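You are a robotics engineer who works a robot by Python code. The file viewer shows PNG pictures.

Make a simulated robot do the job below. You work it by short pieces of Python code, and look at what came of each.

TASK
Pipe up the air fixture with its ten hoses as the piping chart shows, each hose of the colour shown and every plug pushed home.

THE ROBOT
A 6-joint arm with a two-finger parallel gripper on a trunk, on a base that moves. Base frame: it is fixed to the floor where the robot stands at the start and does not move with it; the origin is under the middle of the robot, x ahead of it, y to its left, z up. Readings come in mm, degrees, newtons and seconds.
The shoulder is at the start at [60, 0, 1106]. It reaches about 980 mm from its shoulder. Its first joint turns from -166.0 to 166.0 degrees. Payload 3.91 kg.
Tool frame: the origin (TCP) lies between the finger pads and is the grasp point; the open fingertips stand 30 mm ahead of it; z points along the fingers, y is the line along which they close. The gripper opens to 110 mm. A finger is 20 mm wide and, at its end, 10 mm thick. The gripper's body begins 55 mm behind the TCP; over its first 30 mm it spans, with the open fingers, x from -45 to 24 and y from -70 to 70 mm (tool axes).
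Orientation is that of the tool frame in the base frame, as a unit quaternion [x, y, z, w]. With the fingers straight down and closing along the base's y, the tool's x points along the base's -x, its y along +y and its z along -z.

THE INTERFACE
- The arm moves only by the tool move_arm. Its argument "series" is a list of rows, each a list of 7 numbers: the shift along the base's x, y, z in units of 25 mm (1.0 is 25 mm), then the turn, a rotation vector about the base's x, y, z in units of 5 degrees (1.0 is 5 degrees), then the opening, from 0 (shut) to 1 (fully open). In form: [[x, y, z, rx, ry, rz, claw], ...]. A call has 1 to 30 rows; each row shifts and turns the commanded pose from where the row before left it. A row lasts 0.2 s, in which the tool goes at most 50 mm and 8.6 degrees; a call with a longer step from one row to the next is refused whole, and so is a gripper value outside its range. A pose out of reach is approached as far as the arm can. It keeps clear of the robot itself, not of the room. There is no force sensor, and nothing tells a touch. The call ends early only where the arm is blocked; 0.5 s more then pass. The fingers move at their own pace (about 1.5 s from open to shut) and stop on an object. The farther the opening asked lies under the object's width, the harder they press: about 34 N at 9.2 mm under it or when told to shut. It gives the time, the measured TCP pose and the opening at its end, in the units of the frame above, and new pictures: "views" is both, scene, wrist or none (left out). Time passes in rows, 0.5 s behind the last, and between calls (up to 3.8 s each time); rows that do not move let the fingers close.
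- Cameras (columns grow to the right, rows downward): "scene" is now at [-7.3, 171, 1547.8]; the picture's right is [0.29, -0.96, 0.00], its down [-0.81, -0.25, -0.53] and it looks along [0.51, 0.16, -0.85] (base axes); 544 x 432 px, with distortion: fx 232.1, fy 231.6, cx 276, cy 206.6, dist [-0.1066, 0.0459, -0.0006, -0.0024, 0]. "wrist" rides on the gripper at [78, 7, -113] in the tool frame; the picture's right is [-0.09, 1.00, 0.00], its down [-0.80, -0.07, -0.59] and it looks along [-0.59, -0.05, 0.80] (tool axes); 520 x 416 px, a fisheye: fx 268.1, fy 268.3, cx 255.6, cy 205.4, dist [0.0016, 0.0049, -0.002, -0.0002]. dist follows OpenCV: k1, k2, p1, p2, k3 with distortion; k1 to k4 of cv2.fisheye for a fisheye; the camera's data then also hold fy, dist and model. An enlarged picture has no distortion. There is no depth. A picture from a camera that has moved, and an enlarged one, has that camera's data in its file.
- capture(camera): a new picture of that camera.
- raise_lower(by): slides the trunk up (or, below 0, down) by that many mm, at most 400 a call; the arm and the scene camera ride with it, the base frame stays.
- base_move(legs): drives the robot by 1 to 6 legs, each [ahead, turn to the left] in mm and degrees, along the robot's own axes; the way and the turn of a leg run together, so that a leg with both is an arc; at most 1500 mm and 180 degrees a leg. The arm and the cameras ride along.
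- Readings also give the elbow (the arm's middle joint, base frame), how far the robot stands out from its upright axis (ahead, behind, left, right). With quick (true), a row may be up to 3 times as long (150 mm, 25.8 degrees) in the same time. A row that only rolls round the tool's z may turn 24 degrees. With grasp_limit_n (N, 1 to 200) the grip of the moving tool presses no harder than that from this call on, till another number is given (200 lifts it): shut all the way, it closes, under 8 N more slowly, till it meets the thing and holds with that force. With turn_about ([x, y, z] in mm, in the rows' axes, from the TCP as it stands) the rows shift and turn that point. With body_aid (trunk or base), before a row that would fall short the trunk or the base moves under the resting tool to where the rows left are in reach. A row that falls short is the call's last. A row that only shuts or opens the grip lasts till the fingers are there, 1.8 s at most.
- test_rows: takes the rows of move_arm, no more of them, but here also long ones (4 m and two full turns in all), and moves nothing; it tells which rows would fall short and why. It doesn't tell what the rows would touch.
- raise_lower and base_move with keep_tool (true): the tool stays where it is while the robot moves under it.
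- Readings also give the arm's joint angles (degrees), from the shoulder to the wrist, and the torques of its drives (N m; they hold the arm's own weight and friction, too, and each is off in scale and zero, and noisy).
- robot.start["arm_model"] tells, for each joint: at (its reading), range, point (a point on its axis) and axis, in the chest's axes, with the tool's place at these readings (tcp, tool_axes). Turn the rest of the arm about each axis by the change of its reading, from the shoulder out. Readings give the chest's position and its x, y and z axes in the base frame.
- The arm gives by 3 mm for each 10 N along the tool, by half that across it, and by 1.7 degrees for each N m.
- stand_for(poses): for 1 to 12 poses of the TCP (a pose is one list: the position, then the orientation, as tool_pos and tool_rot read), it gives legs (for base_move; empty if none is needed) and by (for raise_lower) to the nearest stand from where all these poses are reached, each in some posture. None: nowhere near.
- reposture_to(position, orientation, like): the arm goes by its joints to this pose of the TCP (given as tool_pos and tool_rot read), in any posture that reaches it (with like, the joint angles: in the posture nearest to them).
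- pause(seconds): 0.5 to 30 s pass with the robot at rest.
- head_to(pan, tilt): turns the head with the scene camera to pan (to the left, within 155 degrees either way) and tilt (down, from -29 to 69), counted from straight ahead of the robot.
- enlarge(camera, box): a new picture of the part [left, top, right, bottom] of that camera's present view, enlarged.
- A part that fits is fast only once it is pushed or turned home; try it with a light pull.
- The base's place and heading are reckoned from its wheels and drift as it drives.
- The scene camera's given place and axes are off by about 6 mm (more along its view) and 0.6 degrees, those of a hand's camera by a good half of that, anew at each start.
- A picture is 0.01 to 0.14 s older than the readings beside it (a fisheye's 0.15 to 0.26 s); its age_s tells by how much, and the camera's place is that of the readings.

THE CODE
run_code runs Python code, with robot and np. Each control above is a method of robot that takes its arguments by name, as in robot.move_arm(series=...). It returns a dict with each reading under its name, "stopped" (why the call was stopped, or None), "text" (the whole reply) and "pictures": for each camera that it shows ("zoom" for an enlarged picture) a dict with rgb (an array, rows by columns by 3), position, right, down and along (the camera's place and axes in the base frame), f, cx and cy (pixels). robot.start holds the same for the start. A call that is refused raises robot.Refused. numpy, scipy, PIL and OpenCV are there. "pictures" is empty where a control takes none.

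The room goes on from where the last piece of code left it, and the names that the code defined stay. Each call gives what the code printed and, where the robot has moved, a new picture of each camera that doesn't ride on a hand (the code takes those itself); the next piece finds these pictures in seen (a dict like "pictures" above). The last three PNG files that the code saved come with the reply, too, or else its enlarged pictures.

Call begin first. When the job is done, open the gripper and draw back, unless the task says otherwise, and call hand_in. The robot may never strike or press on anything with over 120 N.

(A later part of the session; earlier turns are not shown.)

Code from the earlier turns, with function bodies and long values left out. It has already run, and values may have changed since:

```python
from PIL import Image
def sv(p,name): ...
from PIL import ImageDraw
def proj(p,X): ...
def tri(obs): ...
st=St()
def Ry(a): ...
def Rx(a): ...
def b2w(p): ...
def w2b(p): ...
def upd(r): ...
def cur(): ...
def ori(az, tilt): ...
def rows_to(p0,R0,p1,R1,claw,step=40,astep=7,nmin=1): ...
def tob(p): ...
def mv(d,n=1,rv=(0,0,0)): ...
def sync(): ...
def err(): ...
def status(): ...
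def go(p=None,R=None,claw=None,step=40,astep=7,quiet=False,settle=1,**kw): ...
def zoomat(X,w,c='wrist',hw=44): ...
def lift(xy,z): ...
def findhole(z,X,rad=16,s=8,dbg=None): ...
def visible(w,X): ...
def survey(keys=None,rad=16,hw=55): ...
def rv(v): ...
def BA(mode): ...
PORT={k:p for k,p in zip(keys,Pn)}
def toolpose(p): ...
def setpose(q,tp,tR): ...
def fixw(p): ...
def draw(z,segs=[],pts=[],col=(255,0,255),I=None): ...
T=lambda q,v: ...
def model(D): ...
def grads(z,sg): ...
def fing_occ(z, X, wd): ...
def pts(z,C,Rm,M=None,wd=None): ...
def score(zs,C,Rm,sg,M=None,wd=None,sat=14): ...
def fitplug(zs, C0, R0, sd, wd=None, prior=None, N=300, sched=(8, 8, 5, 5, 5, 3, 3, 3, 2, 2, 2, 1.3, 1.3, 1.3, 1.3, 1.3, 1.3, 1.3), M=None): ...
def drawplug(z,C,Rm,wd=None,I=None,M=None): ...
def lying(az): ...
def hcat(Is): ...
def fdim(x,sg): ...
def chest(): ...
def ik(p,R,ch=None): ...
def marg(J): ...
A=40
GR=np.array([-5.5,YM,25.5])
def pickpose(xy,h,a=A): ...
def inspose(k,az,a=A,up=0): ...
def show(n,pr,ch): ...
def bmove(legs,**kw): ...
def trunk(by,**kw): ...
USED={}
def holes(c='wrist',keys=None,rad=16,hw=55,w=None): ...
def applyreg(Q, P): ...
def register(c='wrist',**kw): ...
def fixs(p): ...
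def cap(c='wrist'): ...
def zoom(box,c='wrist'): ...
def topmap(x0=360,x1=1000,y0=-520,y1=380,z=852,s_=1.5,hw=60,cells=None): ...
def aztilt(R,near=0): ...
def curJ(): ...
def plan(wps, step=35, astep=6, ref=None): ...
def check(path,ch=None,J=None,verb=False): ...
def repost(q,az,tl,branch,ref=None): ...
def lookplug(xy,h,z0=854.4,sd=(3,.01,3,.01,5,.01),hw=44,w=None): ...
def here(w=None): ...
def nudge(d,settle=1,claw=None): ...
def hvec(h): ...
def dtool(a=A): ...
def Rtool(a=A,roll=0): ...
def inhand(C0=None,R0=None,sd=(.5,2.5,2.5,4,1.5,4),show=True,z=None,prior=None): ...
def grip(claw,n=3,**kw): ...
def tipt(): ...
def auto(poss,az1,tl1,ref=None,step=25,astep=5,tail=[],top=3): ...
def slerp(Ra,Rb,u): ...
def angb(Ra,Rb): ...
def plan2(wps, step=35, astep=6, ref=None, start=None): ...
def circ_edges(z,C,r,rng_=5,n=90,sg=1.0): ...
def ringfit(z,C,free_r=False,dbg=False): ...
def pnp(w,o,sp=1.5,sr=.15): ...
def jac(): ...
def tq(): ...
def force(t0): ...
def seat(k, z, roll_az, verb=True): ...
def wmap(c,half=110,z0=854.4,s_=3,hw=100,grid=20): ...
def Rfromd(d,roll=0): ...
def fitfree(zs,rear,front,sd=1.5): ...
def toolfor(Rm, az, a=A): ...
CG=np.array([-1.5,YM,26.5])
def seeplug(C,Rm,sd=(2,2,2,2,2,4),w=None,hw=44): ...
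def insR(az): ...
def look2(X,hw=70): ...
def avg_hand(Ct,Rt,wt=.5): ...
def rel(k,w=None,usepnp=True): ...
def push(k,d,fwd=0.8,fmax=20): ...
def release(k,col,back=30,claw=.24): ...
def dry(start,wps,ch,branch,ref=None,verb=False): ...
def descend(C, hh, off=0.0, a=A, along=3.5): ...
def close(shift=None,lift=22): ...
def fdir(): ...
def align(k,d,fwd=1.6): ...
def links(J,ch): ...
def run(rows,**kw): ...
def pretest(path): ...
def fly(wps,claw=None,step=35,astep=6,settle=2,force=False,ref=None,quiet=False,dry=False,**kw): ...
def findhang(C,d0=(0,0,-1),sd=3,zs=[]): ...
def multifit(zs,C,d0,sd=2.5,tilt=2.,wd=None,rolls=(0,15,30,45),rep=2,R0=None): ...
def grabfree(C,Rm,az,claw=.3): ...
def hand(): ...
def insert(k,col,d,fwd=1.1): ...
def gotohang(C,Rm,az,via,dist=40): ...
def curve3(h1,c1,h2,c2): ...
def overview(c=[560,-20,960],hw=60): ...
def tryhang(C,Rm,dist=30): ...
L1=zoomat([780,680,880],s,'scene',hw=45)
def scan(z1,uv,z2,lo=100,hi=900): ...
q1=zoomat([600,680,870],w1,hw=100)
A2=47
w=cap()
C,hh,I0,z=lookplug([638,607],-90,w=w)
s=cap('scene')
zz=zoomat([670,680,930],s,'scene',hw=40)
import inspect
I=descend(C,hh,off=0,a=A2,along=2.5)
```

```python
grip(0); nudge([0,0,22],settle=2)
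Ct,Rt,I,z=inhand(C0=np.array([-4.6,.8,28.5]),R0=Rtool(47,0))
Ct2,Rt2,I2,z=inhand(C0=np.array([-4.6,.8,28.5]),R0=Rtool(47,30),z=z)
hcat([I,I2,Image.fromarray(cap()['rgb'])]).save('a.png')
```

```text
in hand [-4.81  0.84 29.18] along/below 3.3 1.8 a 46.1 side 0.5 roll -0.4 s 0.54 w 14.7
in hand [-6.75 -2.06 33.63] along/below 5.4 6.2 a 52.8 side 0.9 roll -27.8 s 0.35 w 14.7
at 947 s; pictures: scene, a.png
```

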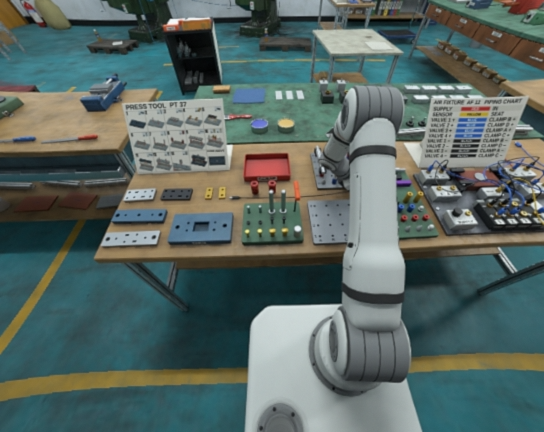

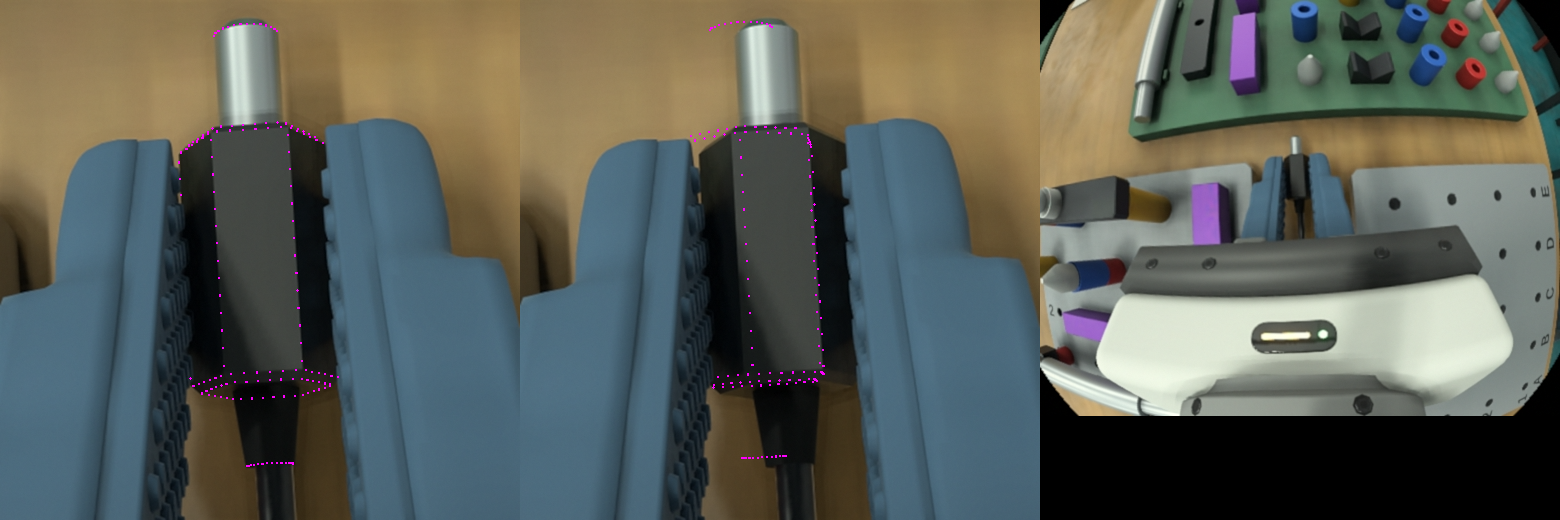

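```python
st.Ct,st.Rt=Ct,Rt
W=[([638,625,980],95,-48),([640,680,1095],105,-58),([650,760,1190],118,-66),([665,855,1260],130,-72),([675,965,1300],142,-75),([680,1085,1315],150,-75),([675,1095,1500],150,-75)]
fly(W,ref=st.Ct,dry=2)
```

```text
[639. 627. 926.] [  3.  48.  98. -64.  51. -46.]
[638. 632. 952.] [  2.  45. 100. -64.  52. -47.]
[638. 638. 977.] [  1.  42. 101. -64.  53. -49.]
[ 637.  643. 1003.] [  0.  39. 102. -65.  55. -50.]
[ 637.  658. 1031.] [ -2.  36. 103. -67.  56. -51.]
[ 636.  673. 1059.] [ -4.  33. 104. -68.  58. -51.]
[ 636.  687. 1087.] [ -6.  31. 105. -70.  60. -52.]
[ 635.  702. 1115.] [ -8.  28. 106. -71.  62. -53.]
[ 636.  722. 1138.] [-10.  26. 107. -73.  63. -54.]
[ 637.  742. 1160.] [-13.  23. 107. -74.  64. -56.]
[ 638.  762. 1183.] [-15.  22. 107. -76.  65. -57.]
[ 639.  782. 1206.] [-18.  20. 107. -77.  66. -59.]
[ 642.  806. 1223.] [-20.  19. 107. -78.  67. -60.]
[ 644.  829. 1240.] [-23.  18. 106. -79.  67. -61.]
[ 646.  852. 1257.] [-25.  17. 105. -80.  68. -62.]
[ 649.  876. 1274.] [-27.  17. 104. -81.  68. -64.]
[ 650.  902. 1283.] [-30.  17. 102. -82.  68. -65.]
[ 651.  929. 1293.] [-32.  17. 101. -82.  68. -66.]
[ 653.  956. 1303.] [-34.  17.  99. -83.  68. -67.]
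[ 654.  982. 1312.] [-37.  17.  98. -83.  68. -69.]
[ 655. 1012. 1316.] [-39.  19.  95. -83.  68. -70.]
[ 656. 1041. 1320.] [-41.  20.  92. -82.  69. -71.]
[ 656. 1070. 1323.] [-43.  22.  89. -81.  69. -73.]
[ 657. 1099. 1327.] [-45.  24.  86. -81.  69. -74.]
[ 656. 1101. 1358.] [-46.  23.  82. -79.  70. -79.]
[ 655. 1103. 1389.] [-46.  22.  78. -78.  71. -84.]
[ 655. 1104. 1420.] [-46.  22.  74. -76.  73. -88.]
[ 654. 1106. 1451.] [-46.  22.  69. -75.  74. -93.]
[ 653. 1108. 1481.] [-46.  23.  63. -73.  76. -98.]
[ 652. 1109. 1512.] [ -46.   25.   56.  -72.   77. -104.]
(32, 7, array([ -46.,   25.,   56.,  -72.,   77., -104.])) every row is in reach
at 947 s; pictures: scene
```

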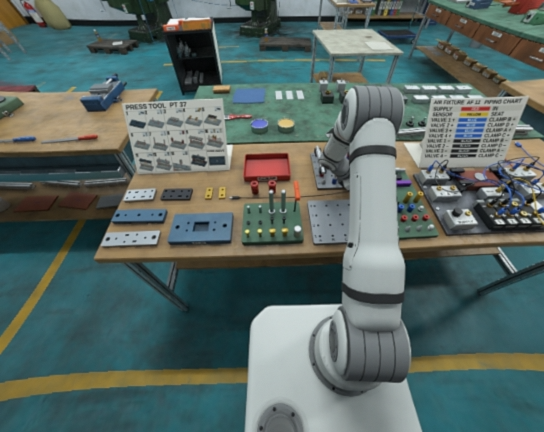

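```python
fly(W[:3],ref=st.Ct,step=25)
s=cap('scene'); z=zoomat([660,1000,930],s,'scene',hw=70)
hcat([Image.fromarray(z['rgb']),Image.fromarray(cap()['rgb'])]).save('a.png')
```

```text
t 951.4 pos [ 640.73  782.24 1206.  ] e [ 1.58  0.04 -0.26] ea [-0.16  0.1  -0.2 ] w 14.7 J [-17.6, 19.8, 0.0, 106.8, -76.8, 66.5, -59.0]
at 952 s; pictures: scene, a.png
```

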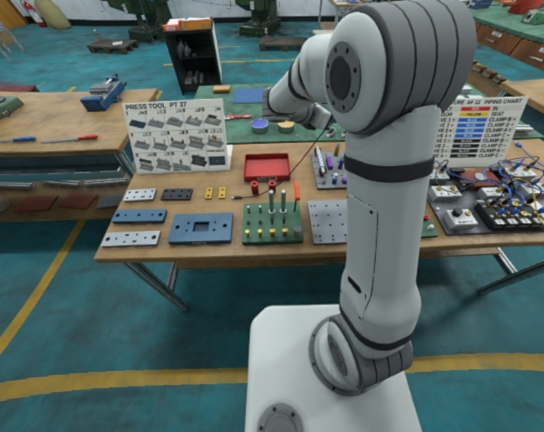

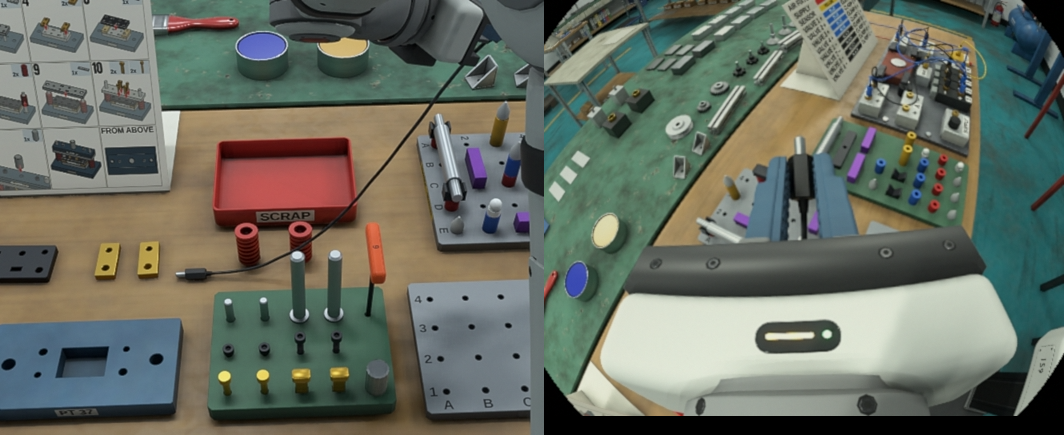

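```python
fly([([652,855,1262],130,-72),([655,965,1303],142,-75)],ref=st.Ct,step=20)
s=cap('scene'); z=zoomat([660,1060,900],s,'scene',hw=50); I1=Image.fromarray(z['rgb'])
fly([([660,1090,1320],150,-75)],ref=st.Ct,step=20)
s=cap('scene'); z=zoomat([660,1060,900],s,'scene',hw=50)
hcat([I1,Image.fromarray(z['rgb'])]).save('a.png')
```

```text
t 954.9 pos [ 634.21  982.08 1316.1 ] e [-0.08 -0.17  0.9 ] ea [-0.11 -0.36  0.11] w 14.7 J [-37.9, 14.8, 0.0, 100.7, -83.2, 69.0, -67.8] 
t 957.4 pos [ 634.51 1104.29 1332.6 ] e [-2.57  0.09  0.4 ] ea [-0.11 -0.12  0.1 ] w 14.7 J [-47.3, 21.5, 0.0, 88.3, -80.5, 71.2, -73.8]
at 958 s; pictures: scene, a.png
```

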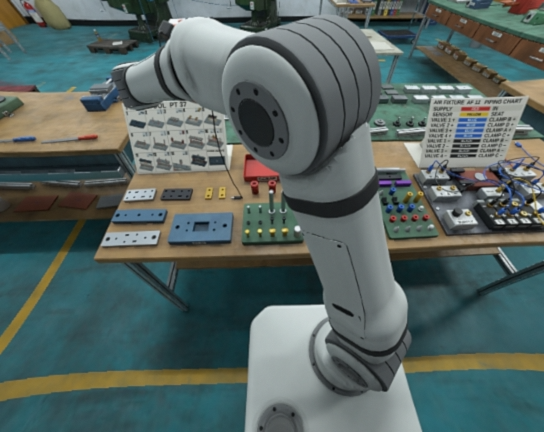

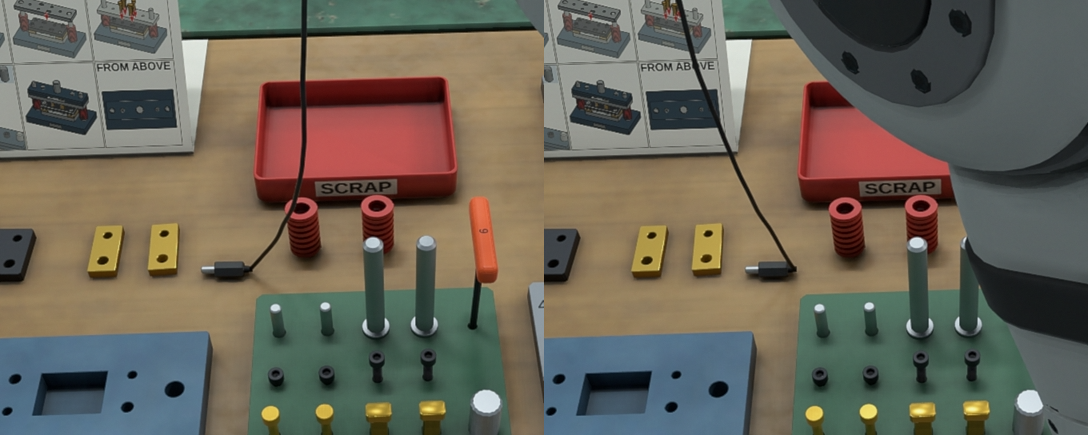

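```python
fly([([662,1085,1400],150,-75)],ref=st.Ct,step=8,settle=3)
s=cap('scene'); z=zoomat([660,1080,900],s,'scene',hw=50); I1=Image.fromarray(z['rgb'])
fly([([662,1085,1540],150,-75)],ref=st.Ct,step=20,settle=5)
s=cap('scene'); z=zoomat([660,1080,1000],s,'scene',hw=70)
hcat([I1,Image.fromarray(z['rgb'])]).save('a.png')
```

```text
t 960.6 pos [ 638.94 1096.81 1411.3 ] e [-0.14 -2.39 -0.9 ] ea [-0.24 -0.14 -0.14] w 14.7 J [-46.7, 19.5, 0.0, 78.8, -77.0, 72.8, -85.8] 
t 963.7 pos [ 637.99 1098.38 1552.3 ] e [-1.09 -0.82  0.1 ] ea [-0.19 -0.08  0.03] w 14.7 J [-46.7, 23.8, 0.0, 50.1, -71.1, 79.7, -109.9]
at 964 s; pictures: scene, a.png
```

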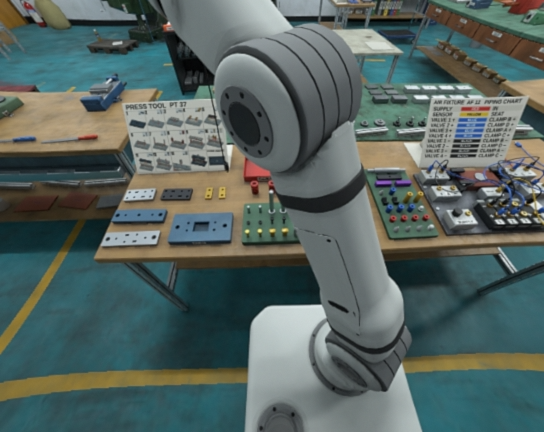

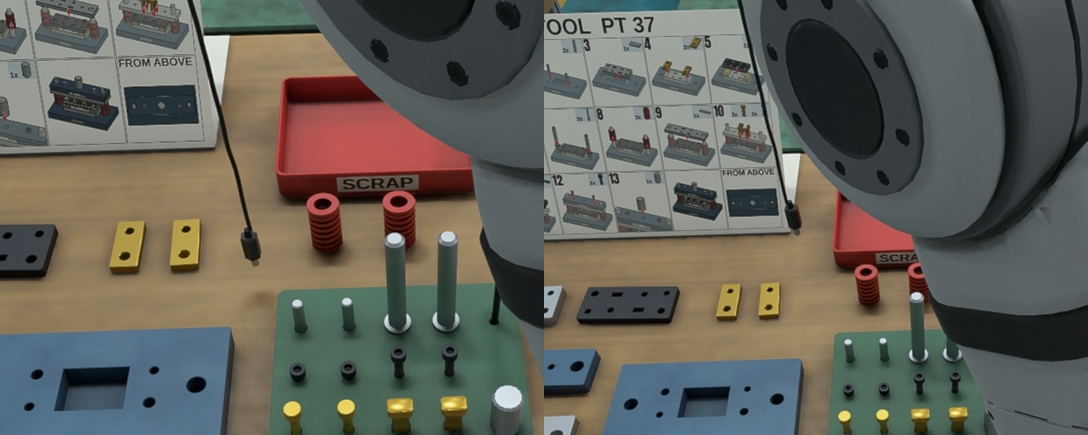

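```python
W=[([480,1090,1570],140,-68),([420,1000,1580],115,-55),([440,800,1580],90,-43)]
fly(W,ref=st.Ct,dry=2)
```

```text
[ 609. 1101. 1558.] [ -49.   22.   52.  -71.   84. -109.]
[ 580. 1102. 1563.] [ -52.   20.   53.  -71.   88. -108.]
[ 550. 1103. 1569.] [ -54.   18.   54.  -71.   93. -108.]
[ 520. 1104. 1574.] [ -57.   17.   54.  -72.   97. -107.]
[ 491. 1106. 1580.] [ -60.   16.   54.  -72.  102. -107.]
[ 461. 1107. 1585.] [ -62.   15.   54.  -72.  107. -107.]
[ 451. 1090. 1589.] [ -62.   15.   51.  -72.  111. -106.]
[ 441. 1073. 1592.] [ -61.   16.   49.  -71.  116. -106.]
[ 431. 1055. 1595.] [ -59.   16.   47.  -70.  121. -105.]
[ 422. 1037. 1598.] [ -58.   16.   45.  -69.  125. -105.]
[ 412. 1020. 1601.] [ -56.   15.   43.  -68.  129. -105.]
[ 416.  991. 1601.] [ -52.   14.   45.  -66.  129. -103.]
[ 420.  962. 1602.] [ -48.   12.   46.  -64.  129. -103.]
[ 424.  933. 1602.] [ -43.   11.   46.  -62.  129. -102.]
[ 429.  904. 1603.] [ -39.   10.   46.  -60.  129. -102.]
[ 433.  875. 1604.] [ -34.   10.   46.  -59.  129. -103.]
[ 437.  846. 1604.] [ -28.   10.   44.  -57.  129. -104.]
[ 441.  816. 1605.] [ -23.   11.   42.  -55.  129. -105.]
(-14, 5, array([ -23.,   11.,   42.,  -55.,  129., -105.])) would fall short: row 9, 10, 11, 14 (row 9: joint 5 at its end (1 is at the shoulder); short by 17.0 mm and 5.0 degrees; no clear posture reaches the last pose from here; it does with the base 300.0 mm ahead and 0.0 to the left; it does with the tool turned by [3.0, -11.0, 10.0] degrees about the base axes; with body_aid the robot looks for a place from which the rows are in reach)
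at 965 s; pictures: scene
```

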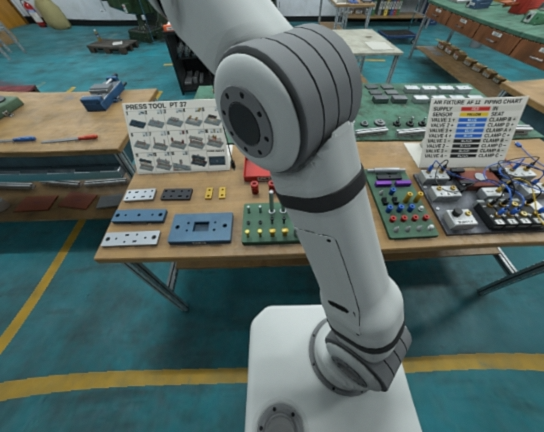

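```python
trunk(200)
W=[([480,1090,1600],140,-68),([420,1000,1570],115,-55),([440,800,1570],90,-43)]
fly(W,ref=st.Ct,dry=2)
```

```text
chest [  19.63  822.32 1184.2    -2.38]
t 967.0 pos [ 639.28 1098.58 1621.4 ] e [0. 0. 0.] ea [0. 0. 0.] w 14.7 J [-46.7, 24.0, 0.0, 49.9, -71.1, 79.7, -110.0] 
[ 610. 1100. 1620.] [ -49.   21.   54.  -71.   83. -108.]
[ 580. 1101. 1619.] [ -52.   19.   56.  -71.   87. -106.]
[ 550. 1103. 1618.] [ -54.   17.   59.  -71.   91. -104.]
[ 520. 1104. 1617.] [ -57.   15.   61.  -71.   96. -103.]
[ 491. 1106. 1616.] [ -60.   14.   63.  -71.  100. -101.]
[ 461. 1107. 1615.] [-62.  12.  64. -70. 104. -99.]
[ 451. 1090. 1611.] [-62.  12.  64. -68. 108. -97.]
[ 441. 1073. 1606.] [-61.  11.  65. -66. 112. -95.]
[ 431. 1055. 1601.] [-59.  10.  65. -64. 116. -92.]
[ 422. 1037. 1596.] [-58.   9.  66. -61. 119. -89.]
[ 412. 1020. 1591.] [-56.   8.  67. -58. 122. -87.]
[ 416.  991. 1591.] [-52.   6.  69. -56. 121. -86.]
[ 420.  962. 1592.] [-48.   4.  69. -54. 121. -86.]
[ 424.  933. 1592.] [-43.   3.  70. -53. 121. -86.]
[ 429.  904. 1593.] [-39.   2.  70. -51. 120. -86.]
[ 433.  875. 1594.] [-34.   2.  70. -50. 119. -87.]
[ 437.  846. 1594.] [-28.   2.  69. -48. 119. -88.]
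[ 441.  816. 1595.] [-23.   2.  68. -47. 118. -89.]
(-7, 5, array([-23.,   2.,  68., -47., 118., -89.])) would fall short: row 10, 11 (row 10: joint 5 at its end (1 is at the shoulder); short by 21.0 mm and 6.0 degrees; no clear posture reaches the last pose from here; it does with the base 300.0 mm ahead and 0.0 to the left; it does with the tool turned by [3.0, -11.0, 10.0] degrees about the base axes; with body_aid the robot looks for a place from which the rows are in reach)
at 967 s; pictures: scene
```

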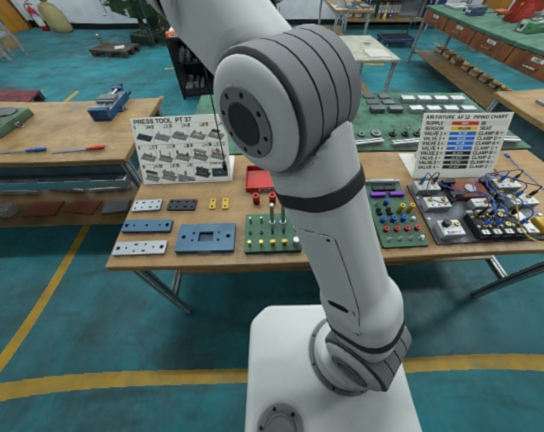

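```python
W=[([480,1090,1600],150,-72),([430,960,1570],145,-66),([420,820,1540],135,-62)]
c=fly(W,ref=st.Ct,dry=1)
fly(W,ref=st.Ct,step=22,settle=6)
s=cap('scene'); sv(s['rgb']) if False else None
```

```text
(-7, 6, array([ -39.,  -22.,  105.,  -61.,   86., -101.])) every row is in reach
[ 619. 1099. 1621.] [ -48.   21.   54.  -71.   81. -108.]
[ 599. 1100. 1620.] [ -50.   19.   58.  -72.   82. -107.]
[ 579. 1100. 1619.] [ -51.   16.   61.  -72.   83. -105.]
[ 559. 1101. 1618.] [ -53.   14.   64.  -72.   85. -104.]
[ 538. 1102. 1617.] [ -55.   12.   67.  -72.   86. -103.]
[ 518. 1102. 1616.] [ -57.   10.   69.  -72.   88. -102.]
[ 498. 1103. 1615.] [ -59.    9.   71.  -72.   90. -101.]
[ 478. 1103. 1614.] [ -61.    7.   73.  -72.   92. -100.]
[ 458. 1104. 1614.] [-64.   6.  75. -72.  94. -99.]
[ 451. 1085. 1610.] [-63.   3.  78. -72.  94. -98.]
[ 444. 1067. 1606.] [-63.   0.  81. -71.  94. -97.]
[ 437. 1049. 1602.] [-62.  -2.  84. -70.  94. -97.]
[ 431. 1030. 1598.] [-61.  -5.  87. -69.  94. -97.]
[ 424. 1012. 1594.] [-60.  -7.  90. -68.  94. -96.]
[ 417.  993. 1590.] [-59.  -9.  92. -67.  94. -96.]
[ 410.  975. 1586.] [-58. -12.  94. -66.  94. -97.]
[ 409.  955. 1582.] [-56. -14.  96. -66.  93. -97.]
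[ 408.  936. 1578.] [-54. -15.  98. -65.  93. -97.]
[ 407.  916. 1574.] [-51. -17. 100. -64.  92. -97.]
[ 407.  896. 1570.] [-49. -18. 101. -64.  91. -98.]
[ 406.  877. 1566.] [-46. -20. 102. -63.  89. -99.]
[ 405.  857. 1562.] [ -42.  -21.  104.  -62.   88. -100.]
[ 404.  837. 1558.] [ -39.  -22.  105.  -61.   86. -101.]
Traceback (most recent call last):
  File "code143", line 3, in <module>
    fly(W,ref=st.Ct,step=22,settle=6)
    ~~~^^^^^^^^^^^^^^^^^^^^^^^^^^^^^^
  File "code67", line 7, in fly
    check(path,verb=True); raise Exception('path check %s %s'%(c,t))
                           ^^^^^^^^^^^^^^^^^^^^^^^^^^^^^^^^^^^^^^^^^
Exception: path check (-7, 4, array([ -39.,  -22.,  105.,  -61.,   86., -101.])) every row is in reach
at 968 s; pictures: scene
```

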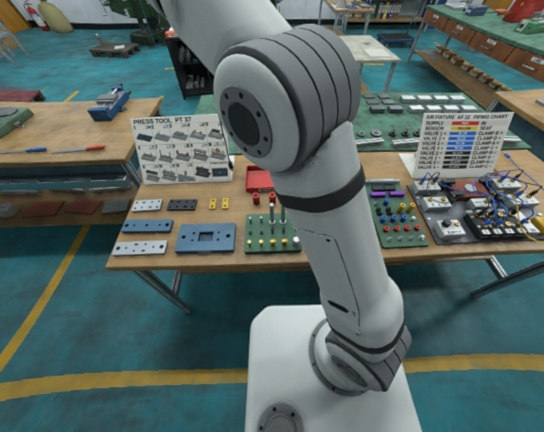

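```python
W=[([560,1050,1620],148,-72),([530,820,1620],135,-64)]
fly(W,ref=st.Ct,step=22,settle=6)
s=cap('scene')
```

```text
t 972.3 pos [ 509.67  837.49 1637.4 ] e [-3.87 -0.16  0.29] ea [-0.43 -0.06 -0.34] w 14.7 J [-28.9, -6.6, 0.0, 80.3, -59.9, 81.5, -113.0]
at 973 s; pictures: scene
```

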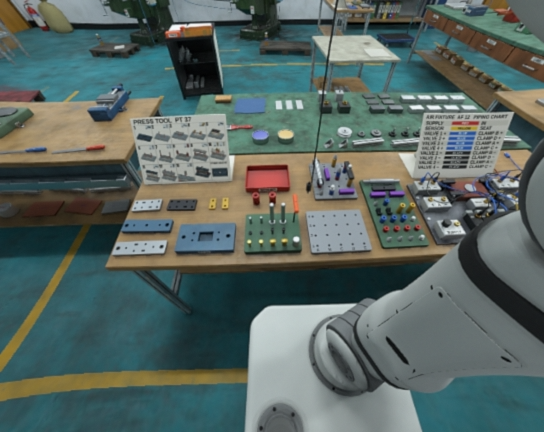

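```python
bmove([[0,92.4],[-360,0],[0,-90],[-75,0]])
upd(robot.pause(seconds=3))
r=robot.head_to(pan=-20,tilt=50); upd(r)
```

```text
chest [ -52.51  483.84 1184.6     2.02]
t 989.1 pos [ 435.8   537.35 1638.  ] e [0. 0. 0.] ea [0. 0. 0.] w 14.7 J [-28.7, -6.7, 0.0, 80.3, -59.7, 81.2, -113.2] 
at 994 s; pictures: scene
```

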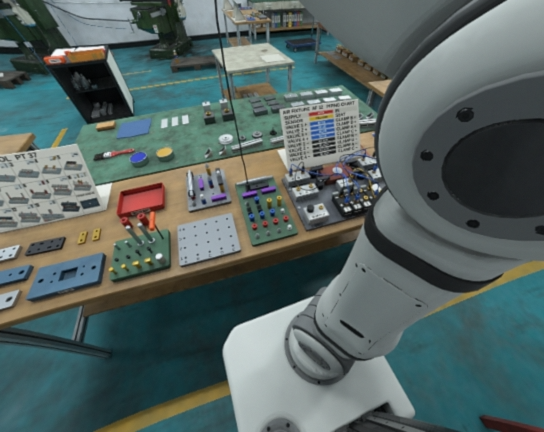

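```python
s=cap('scene'); z=zoomat([540,150,910],s,'scene',hw=45)
I=Image.fromarray(z['rgb']); D=ImageDraw.Draw(I)
for k,P in PORT.items():
    u,v=proj(z,P).ravel(); D.ellipse([u-2,v-2,u+2,v+2],outline=(255,0,0) if k not in USED else (0,255,0))
I.resize((I.size[0]*2,I.size[1]*2),Image.LANCZOS).save('a.png')
```

```text
at 998 s; pictures: a.png
```

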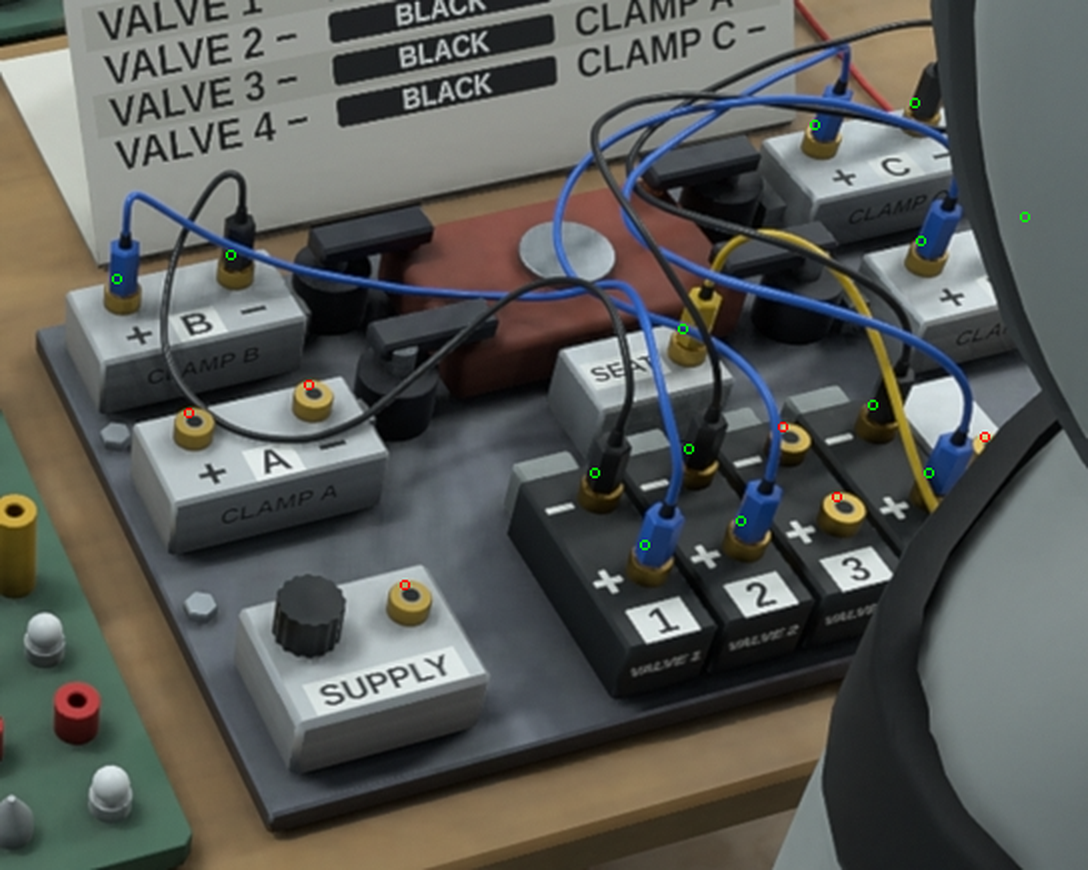

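```python
o=register('scene',rad=20,hw=30); print(o.keys(),chest())
print(st.cp+st.cR@st.Ct)
for az in (-30,-15,0,15,30,45):
    Ri=insR(az); 
    for q in ([305,235,1300],[305,235,1050],PORT['A-']+[0,0,40]):
        s=ik(np.array(q)-Ri@st.Ct,Ri); print(az,q,s[0].round(0),round(marg(s[0])))
```

```text
reg n 4 shift [-6.23  0.23] ang -0.09 res 0.11
dict_keys(['A+', 'A-', 'SUP', '3+']) [ -46.81  482.73 1184.6     2.1 ]
[ 459.35  520.6  1620.98]
-30 [305, 235, 1300] [ 51. -26. 138.  30.  27. -41.] -11
-30 [305, 235, 1050] [  51.   12.  159.  158.   37. -176.] -12
-30 [606.48 235.02 950.34] [  22.   45.  115. -163.   26.  171.] 1
-15 [305, 235, 1300] [ 61. -22. 135.  49.  41. -75.] -7
-15 [305, 235, 1050] [  61.   14.  155.  128.   39. -168.] -8
-15 [606.48 235.02 950.34] [  28.   45.  115.  163.   26. -173.] -1
0 [305, 235, 1300] [ 66. -16. 131.  53.  55. -92.] -1
0 [305, 235, 1050] [  66.   16.  149.  102.   41. -161.] -2
0 [606.48 235.02 950.34] [  33.   46.  112.  131.   29. -157.] 15
15 [305, 235, 1300] [  69.  -10.  125.   51.   67. -105.] 5
15 [305, 235, 1050] [  69.   19.  143.   81.   46. -156.] 4
15 [606.48 235.02 950.34] [  37.   48.  106.  103.   34. -144.] 28
30 [305, 235, 1300] [  69.   -3.  119.   47.   77. -114.] 12
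30 [305, 235, 1050] [  69.   23.  135.   65.   52. -153.] 12
30 [606.48 235.02 950.34] [  39.   51.   98.   81.   42. -136.] 36
45 [305, 235, 1300] [  68.    3.  112.   43.   86. -122.] 18
45 [305, 235, 1050] [  68.   27.  128.   52.   59. -152.] 19
45 [606.48 235.02 950.34] [  40.   55.   89.   65.   52. -132.] 40
at 1002 s; pictures: 1926_zoom.png, 1927_zoom.png
```

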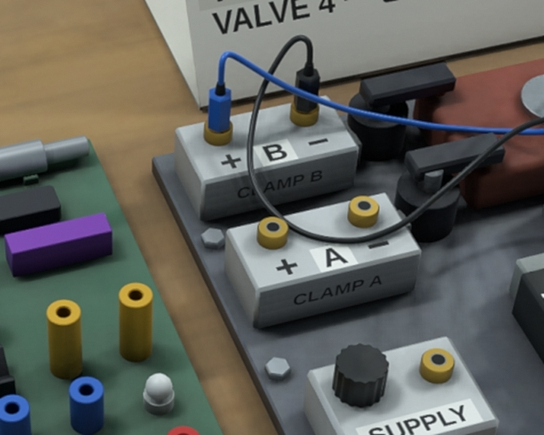

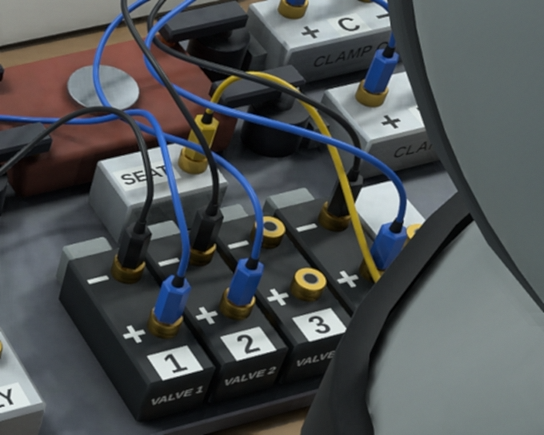

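```python
Ri=insR(15)
W=[([430,400,1580],110,-52),([370,280,1530],80,-22),([320,235,1480],50,15),([305,220,1420],insR(25))]
fly(W,ref=st.Ct,dry=2)
```

```text
[ 438.  518. 1632.] [ -26.   -6.   80.  -59.   84. -112.]
[ 435.  498. 1626.] [ -24.   -6.   79.  -57.   86. -111.]
[ 432.  479. 1620.] [ -21.   -5.   78.  -56.   89. -109.]
[ 430.  459. 1614.] [ -18.   -4.   78.  -55.   91. -109.]
[ 427.  439. 1608.] [ -15.   -3.   77.  -53.   93. -108.]
[ 424.  419. 1602.] [ -11.   -2.   76.  -52.   95. -107.]
[ 418.  403. 1597.] [  -8.   -2.   75.  -48.   97. -106.]
[ 411.  387. 1592.] [  -4.   -2.   73.  -45.   98. -106.]
[ 405.  370. 1586.] [  -1.   -1.   72.  -41.   99. -106.]
[ 399.  354. 1581.] [   3.   -1.   71.  -37.  100. -106.]
[ 392.  337. 1576.] [   8.    0.   70.  -34.  102. -106.]
[ 386.  320. 1570.] [  12.    1.   69.  -30.  103. -106.]
[ 379.  303. 1565.] [  16.    2.   67.  -26.  105. -106.]
[ 372.  286. 1559.] [  20.    3.   66.  -23.  106. -106.]
[ 365.  278. 1553.] [  24.    3.   66.  -18.  106. -104.]
[ 358.  270. 1547.] [  28.    3.   67.  -13.  106. -102.]
[ 351.  263. 1541.] [  32.    3.   68.   -8.  106. -101.]
[ 343.  255. 1534.] [ 35.   2.  69.  -3. 106. -99.]
[ 336.  247. 1528.] [ 39.   2.  70.   2. 106. -98.]
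[ 328.  240. 1521.] [ 43.   2.  72.   6. 105. -97.]
[ 321.  232. 1514.] [ 47.   2.  73.  11. 105. -96.]
[ 313.  225. 1507.] [ 51.   2.  75.  15. 105. -95.]
[ 308.  222. 1497.] [ 54.   0.  79.  20. 102. -94.]
[ 304.  220. 1488.] [ 57.  -1.  83.  24.  99. -94.]
[ 300.  217. 1478.] [ 60.  -2.  87.  28.  96. -94.]
[ 295.  215. 1468.] [ 62.  -4.  91.  33.  94. -95.]
[ 291.  213. 1457.] [ 65.  -5.  95.  37.  91. -95.]
[ 287.  211. 1447.] [ 68.  -6. 100.  42.  89. -96.]
[ 283.  209. 1437.] [ 70.  -7. 104.  46.  87. -98.]
(8, 5, array([ 70.,  -7., 104.,  46.,  87., -98.])) every row is in reach
at 1007 s; pictures: scene
```

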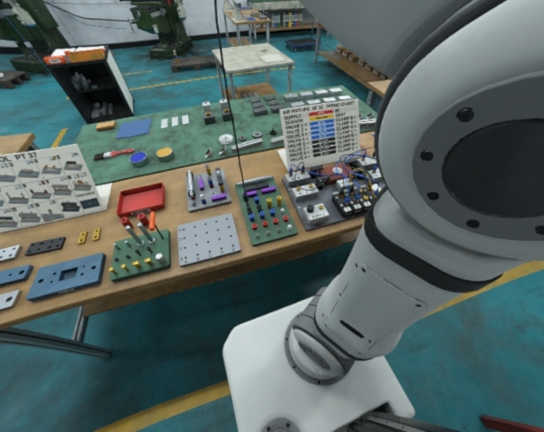

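```python
fly(W,ref=st.Ct,step=22,astep=5,settle=5)
upd(robot.pause(seconds=2))
w=cap(); s=cap('scene')
hcat([Image.fromarray(w['rgb']),Image.fromarray(zoomat([330,260,1150],s,'scene',hw=90)['rgb'])]).save('a.png')
```

```text
t 1019.1 pos [ 282.18  209.77 1438.6 ] e [-1.03  0.7   1.84] ea [-0.11  0.08  0.15] w 14.7 J [70.3, -6.7, 0.0, 103.4, 46.0, 87.3, -97.6]
at 1022 s; pictures: scene, a.png
```

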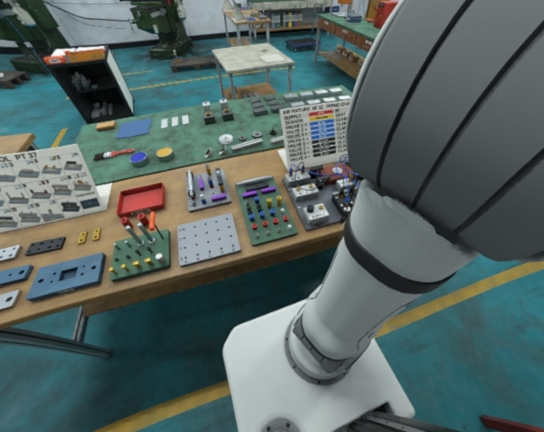

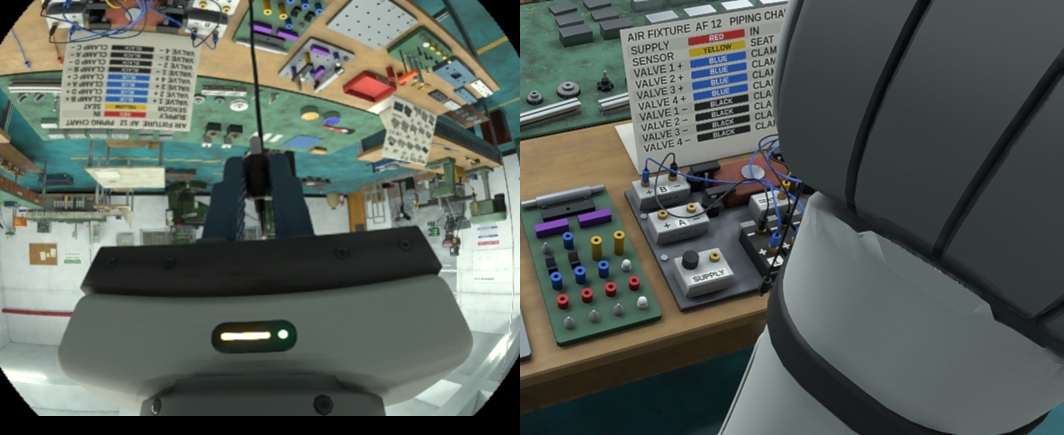

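```python
W=[([295,200,1300],insR(40)),([295,200,1080],insR(40))]
fly(W,ref=st.Ct,step=22,astep=5,settle=4)
w=cap(); s=cap('scene')
hcat([Image.fromarray(w['rgb']),Image.fromarray(zoomat([350,240,880],s,'scene',hw=70)['rgb'])]).save('a.png')
```

```text
t 1025.7 pos [ 274.64  182.89 1097.1 ] e [-2.14 -0.91  0.34] ea [ 0.16 -0.07  0.06] w 14.7 J [71.7, 24.2, 0.0, 124.4, 50.4, 62.3, -146.9]
at 1026 s; pictures: scene, a.png
```

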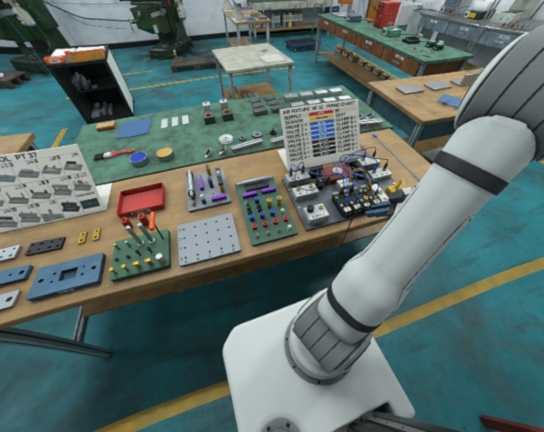

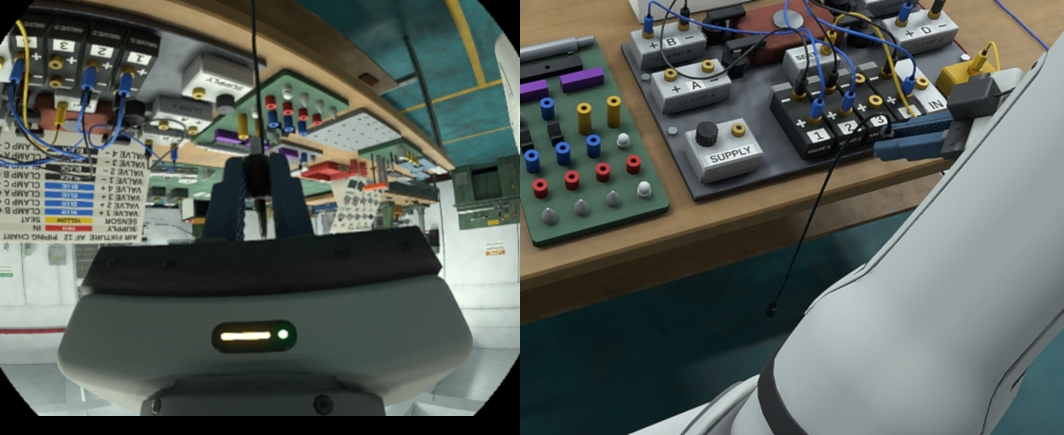

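```python
P=PORT['A-']; Ri=insR(12)
W=[([450,200,1050],insR(38)),([570,225,1000],insR(18)),(P+[0,0,20],Ri)]
fly(W,ref=tipt(),step=22,astep=5,settle=3)
st.off=np.zeros(3)
d,I,z=rel('A-')
s=cap('scene')
hcat([I,Image.fromarray(cap()['rgb']),Image.fromarray(zoomat([500,240,920],s,'scene',hw=45)['rgb'])]).save('a.png')
```

```text
t 1030.2 pos [580.76 230.8  974.5 ] e [-2.02  1.53  0.59] ea [0.08 0.33 0.25] w 14.7 J [36.1, 46.4, 0.0, 107.9, 106.1, 32.4, -144.9] 
ring [-3.26  1.56 19.1 ] n 90 off [ 1.01 -0.26  1.67]
at 1032 s; pictures: scene, a.png
```

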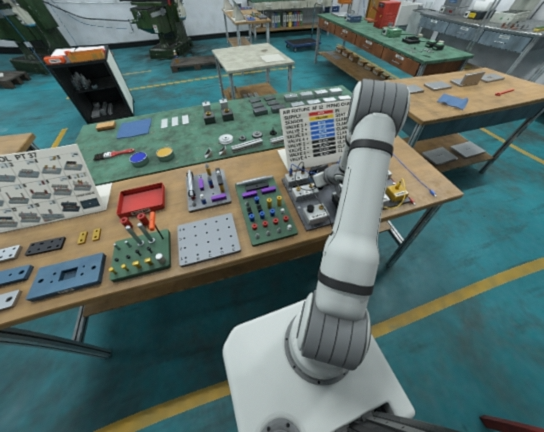

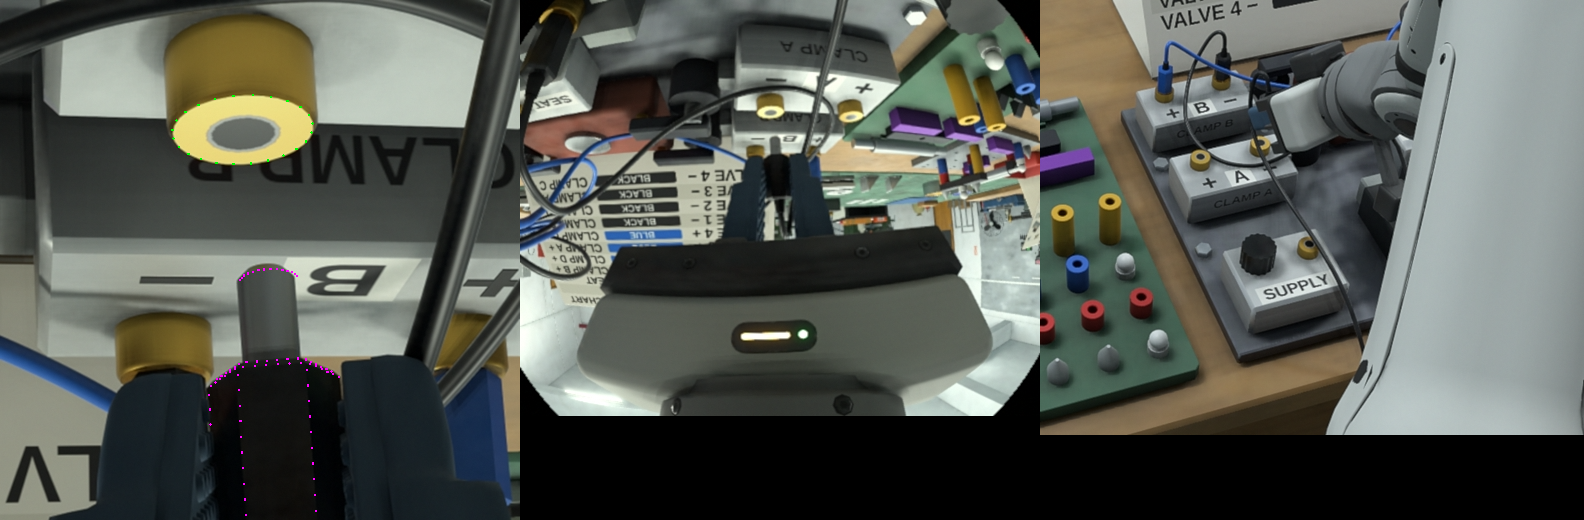

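```python
Ct,Rt,I0,z=inhand(C0=st.Ct,R0=st.Rt,sd=(.5,1,1,1.5,1,1.5),z=z); avg_hand(Ct,Rt)
d,I,z=rel('A-')
I=insert('A-','black',d,fwd=1.2); I.save('a.png')
```

```text
in hand [-6.39  0.38 32.81] along/below 5.0 5.4 a 47.7 side 0.6 roll -2.1 s 0.31 w 14.7
ring [-1.95  1.68 18.71] n 90 off [ 1.24 -0.28  1.36]
ring [ 1.57 -0.59  4.71] n 90 off [ 1.61 -0.04  1.27]
0 cmd z -1.9 meas [ 2.46 -1.01 -0.06] F [ 2.61 -1.29 -2.33]
1 cmd z -4.9 meas [ 2.52 -0.74 -1.93] F [2.51 0.51 1.3 ]
2 cmd z -7.9 meas [ 2.24 -1.19 -2.61] F [1.39 2.51 6.5 ]
3 cmd z -10.9 meas [ 2.34 -0.16 -6.88] F [2.82 2.37 3.4 ]
4 cmd z -13.9 meas [ 3.02  0.07 -9.17] F [0.08 0.05 7.33]
5 cmd z -16.9 meas [ 3.7  -0.15 -9.89] F [2.   2.2  9.85]
6 cmd z -19.9 meas [  3.51   0.33 -13.86] F [ 2.4   0.41 10.27]
7 cmd z -22.9 meas [  2.26   0.45 -14.7 ] F [ 3.32  0.23 13.47]
8 cmd z -25.9 meas [  2.16   0.47 -15.73] F [-0.69 -0.44 19.41]
9 cmd z -28.9 meas [  2.91   0.61 -14.72] F [ 0.16  1.63 27.49]
in-hole forward offset 2.83 depth -15.2
at 1049 s; pictures: scene, a.png
```

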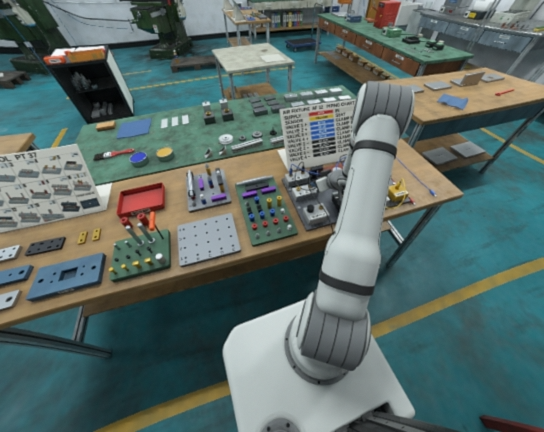

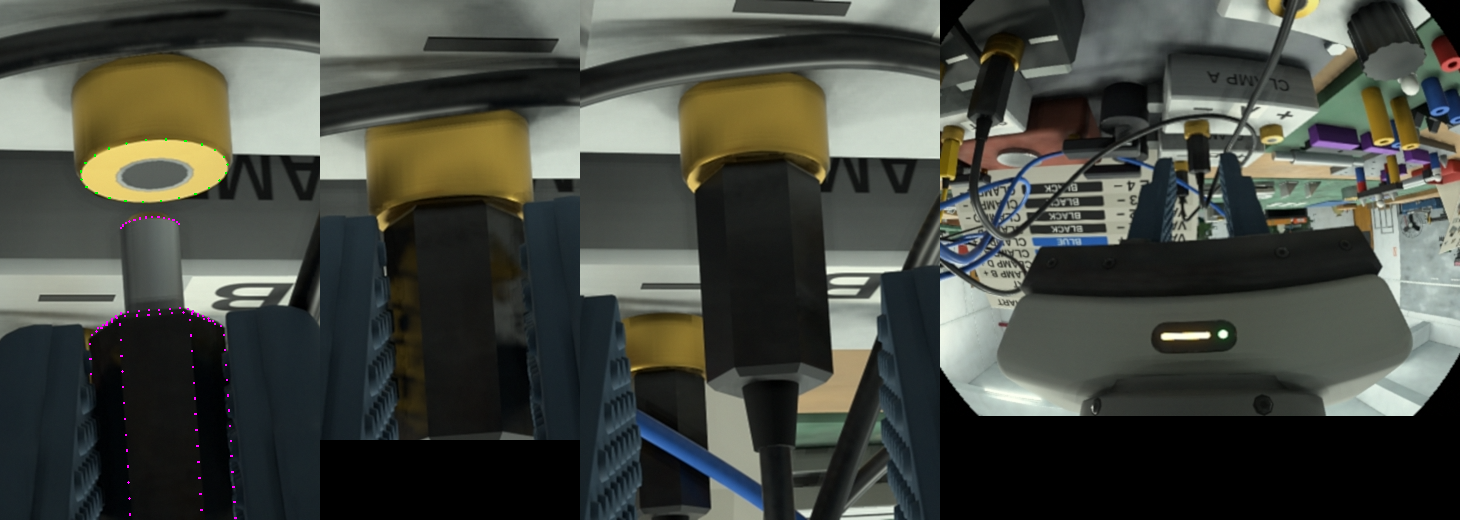

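```python
applyreg([P+st.off],[P])
go(st.cp-fdir()*50+[0,0,50],settle=1)
go(st.cp-fdir()*80+[0,0,60],settle=2)
w=cap(); s=cap('scene')
hcat([Image.fromarray(w['rgb']),Image.fromarray(zoomat([400,240,820],s,'scene',hw=60)['rgb'])]).save('a.png')
```

```text
reg n 1 shift [ 1.61 -0.04] ang 0.0 res 0.0
t 1051.4 pos [ 512.47  212.66 1015.1 ] e [-3.04 -2.1   3.66] ea [-0.18  0.07  0.26] w 26.2 J [42.5, 38.1, 0.0, 116.9, 100.8, 35.3, -145.8] 
t 1053.2 pos [ 435.46  199.79 1075.6 ] e [-1.81  1.74  4.16] ea [-0.18  0.07  0.26] w 26.2 J [50.5, 26.6, 0.0, 125.1, 88.9, 38.6, -139.8] 
at 1054 s; pictures: scene, a.png
```

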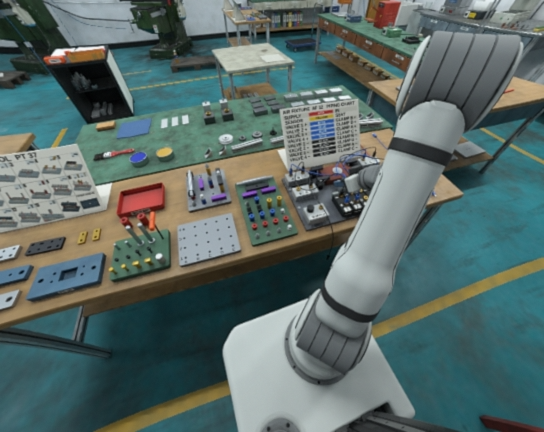

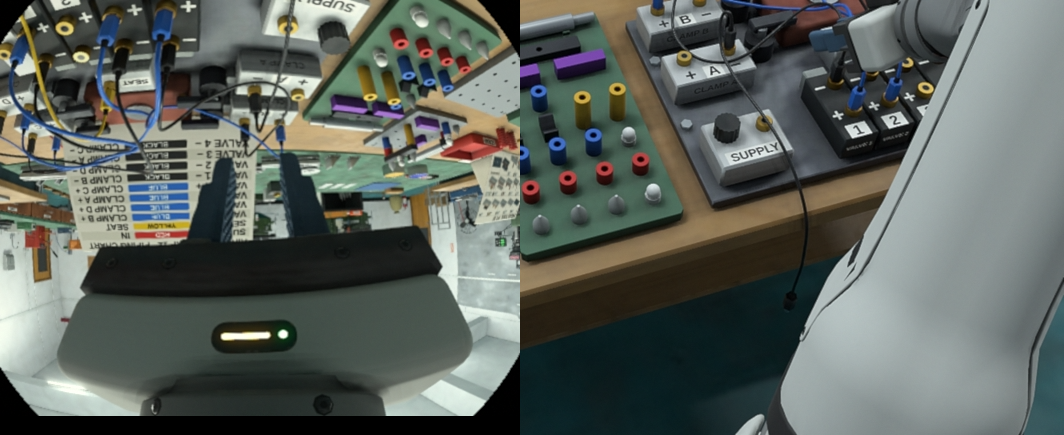

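```python
zs=zoomat([360,225,700],s,'scene',hw=30)
Image.fromarray(zs['rgb']).save('b.png')
bmove([[-78,0]])
fly([([270,215,1060],10,40)],ref=CG,claw=.4)
trunk(-380,keep_tool=True)
s=cap('scene'); zs2=zoomat([360,225,700],s,'scene',hw=30)
hcat([Image.fromarray(zs['rgb']),Image.fromarray(zs2['rgb']),Image.fromarray(cap()['rgb'])]).save('a.png')
```

```text
chest [-129.1   479.66 1185.2     2.08]
t 1055.9 pos [ 355.02  196.42 1075.6 ] e [0. 0. 0.] ea [0. 0. 0.] w 26.2 J [50.5, 26.6, 0.0, 125.1, 88.9, 38.6, -139.8] 
t 1057.2 pos [ 249.16  207.75 1078.3 ] e [-3.08 -3.2  -1.04] ea [ 0.08  0.09 -0.1 ] w 44.6 J [59.3, 17.9, 0.0, 136.8, 80.2, 37.0, -138.9] 
chest [-129.32  480.44  804.1     2.09]
t 1063.9 pos [ 248.19  210.47 1079.4 ] e [0. 0. 0.] ea [0. 0. 0.] w 44.6 J [59.3, -8.2, 0.0, 99.4, 37.9, 74.7, -72.9]
at 1064 s; pictures: scene, b.png, a.png
```

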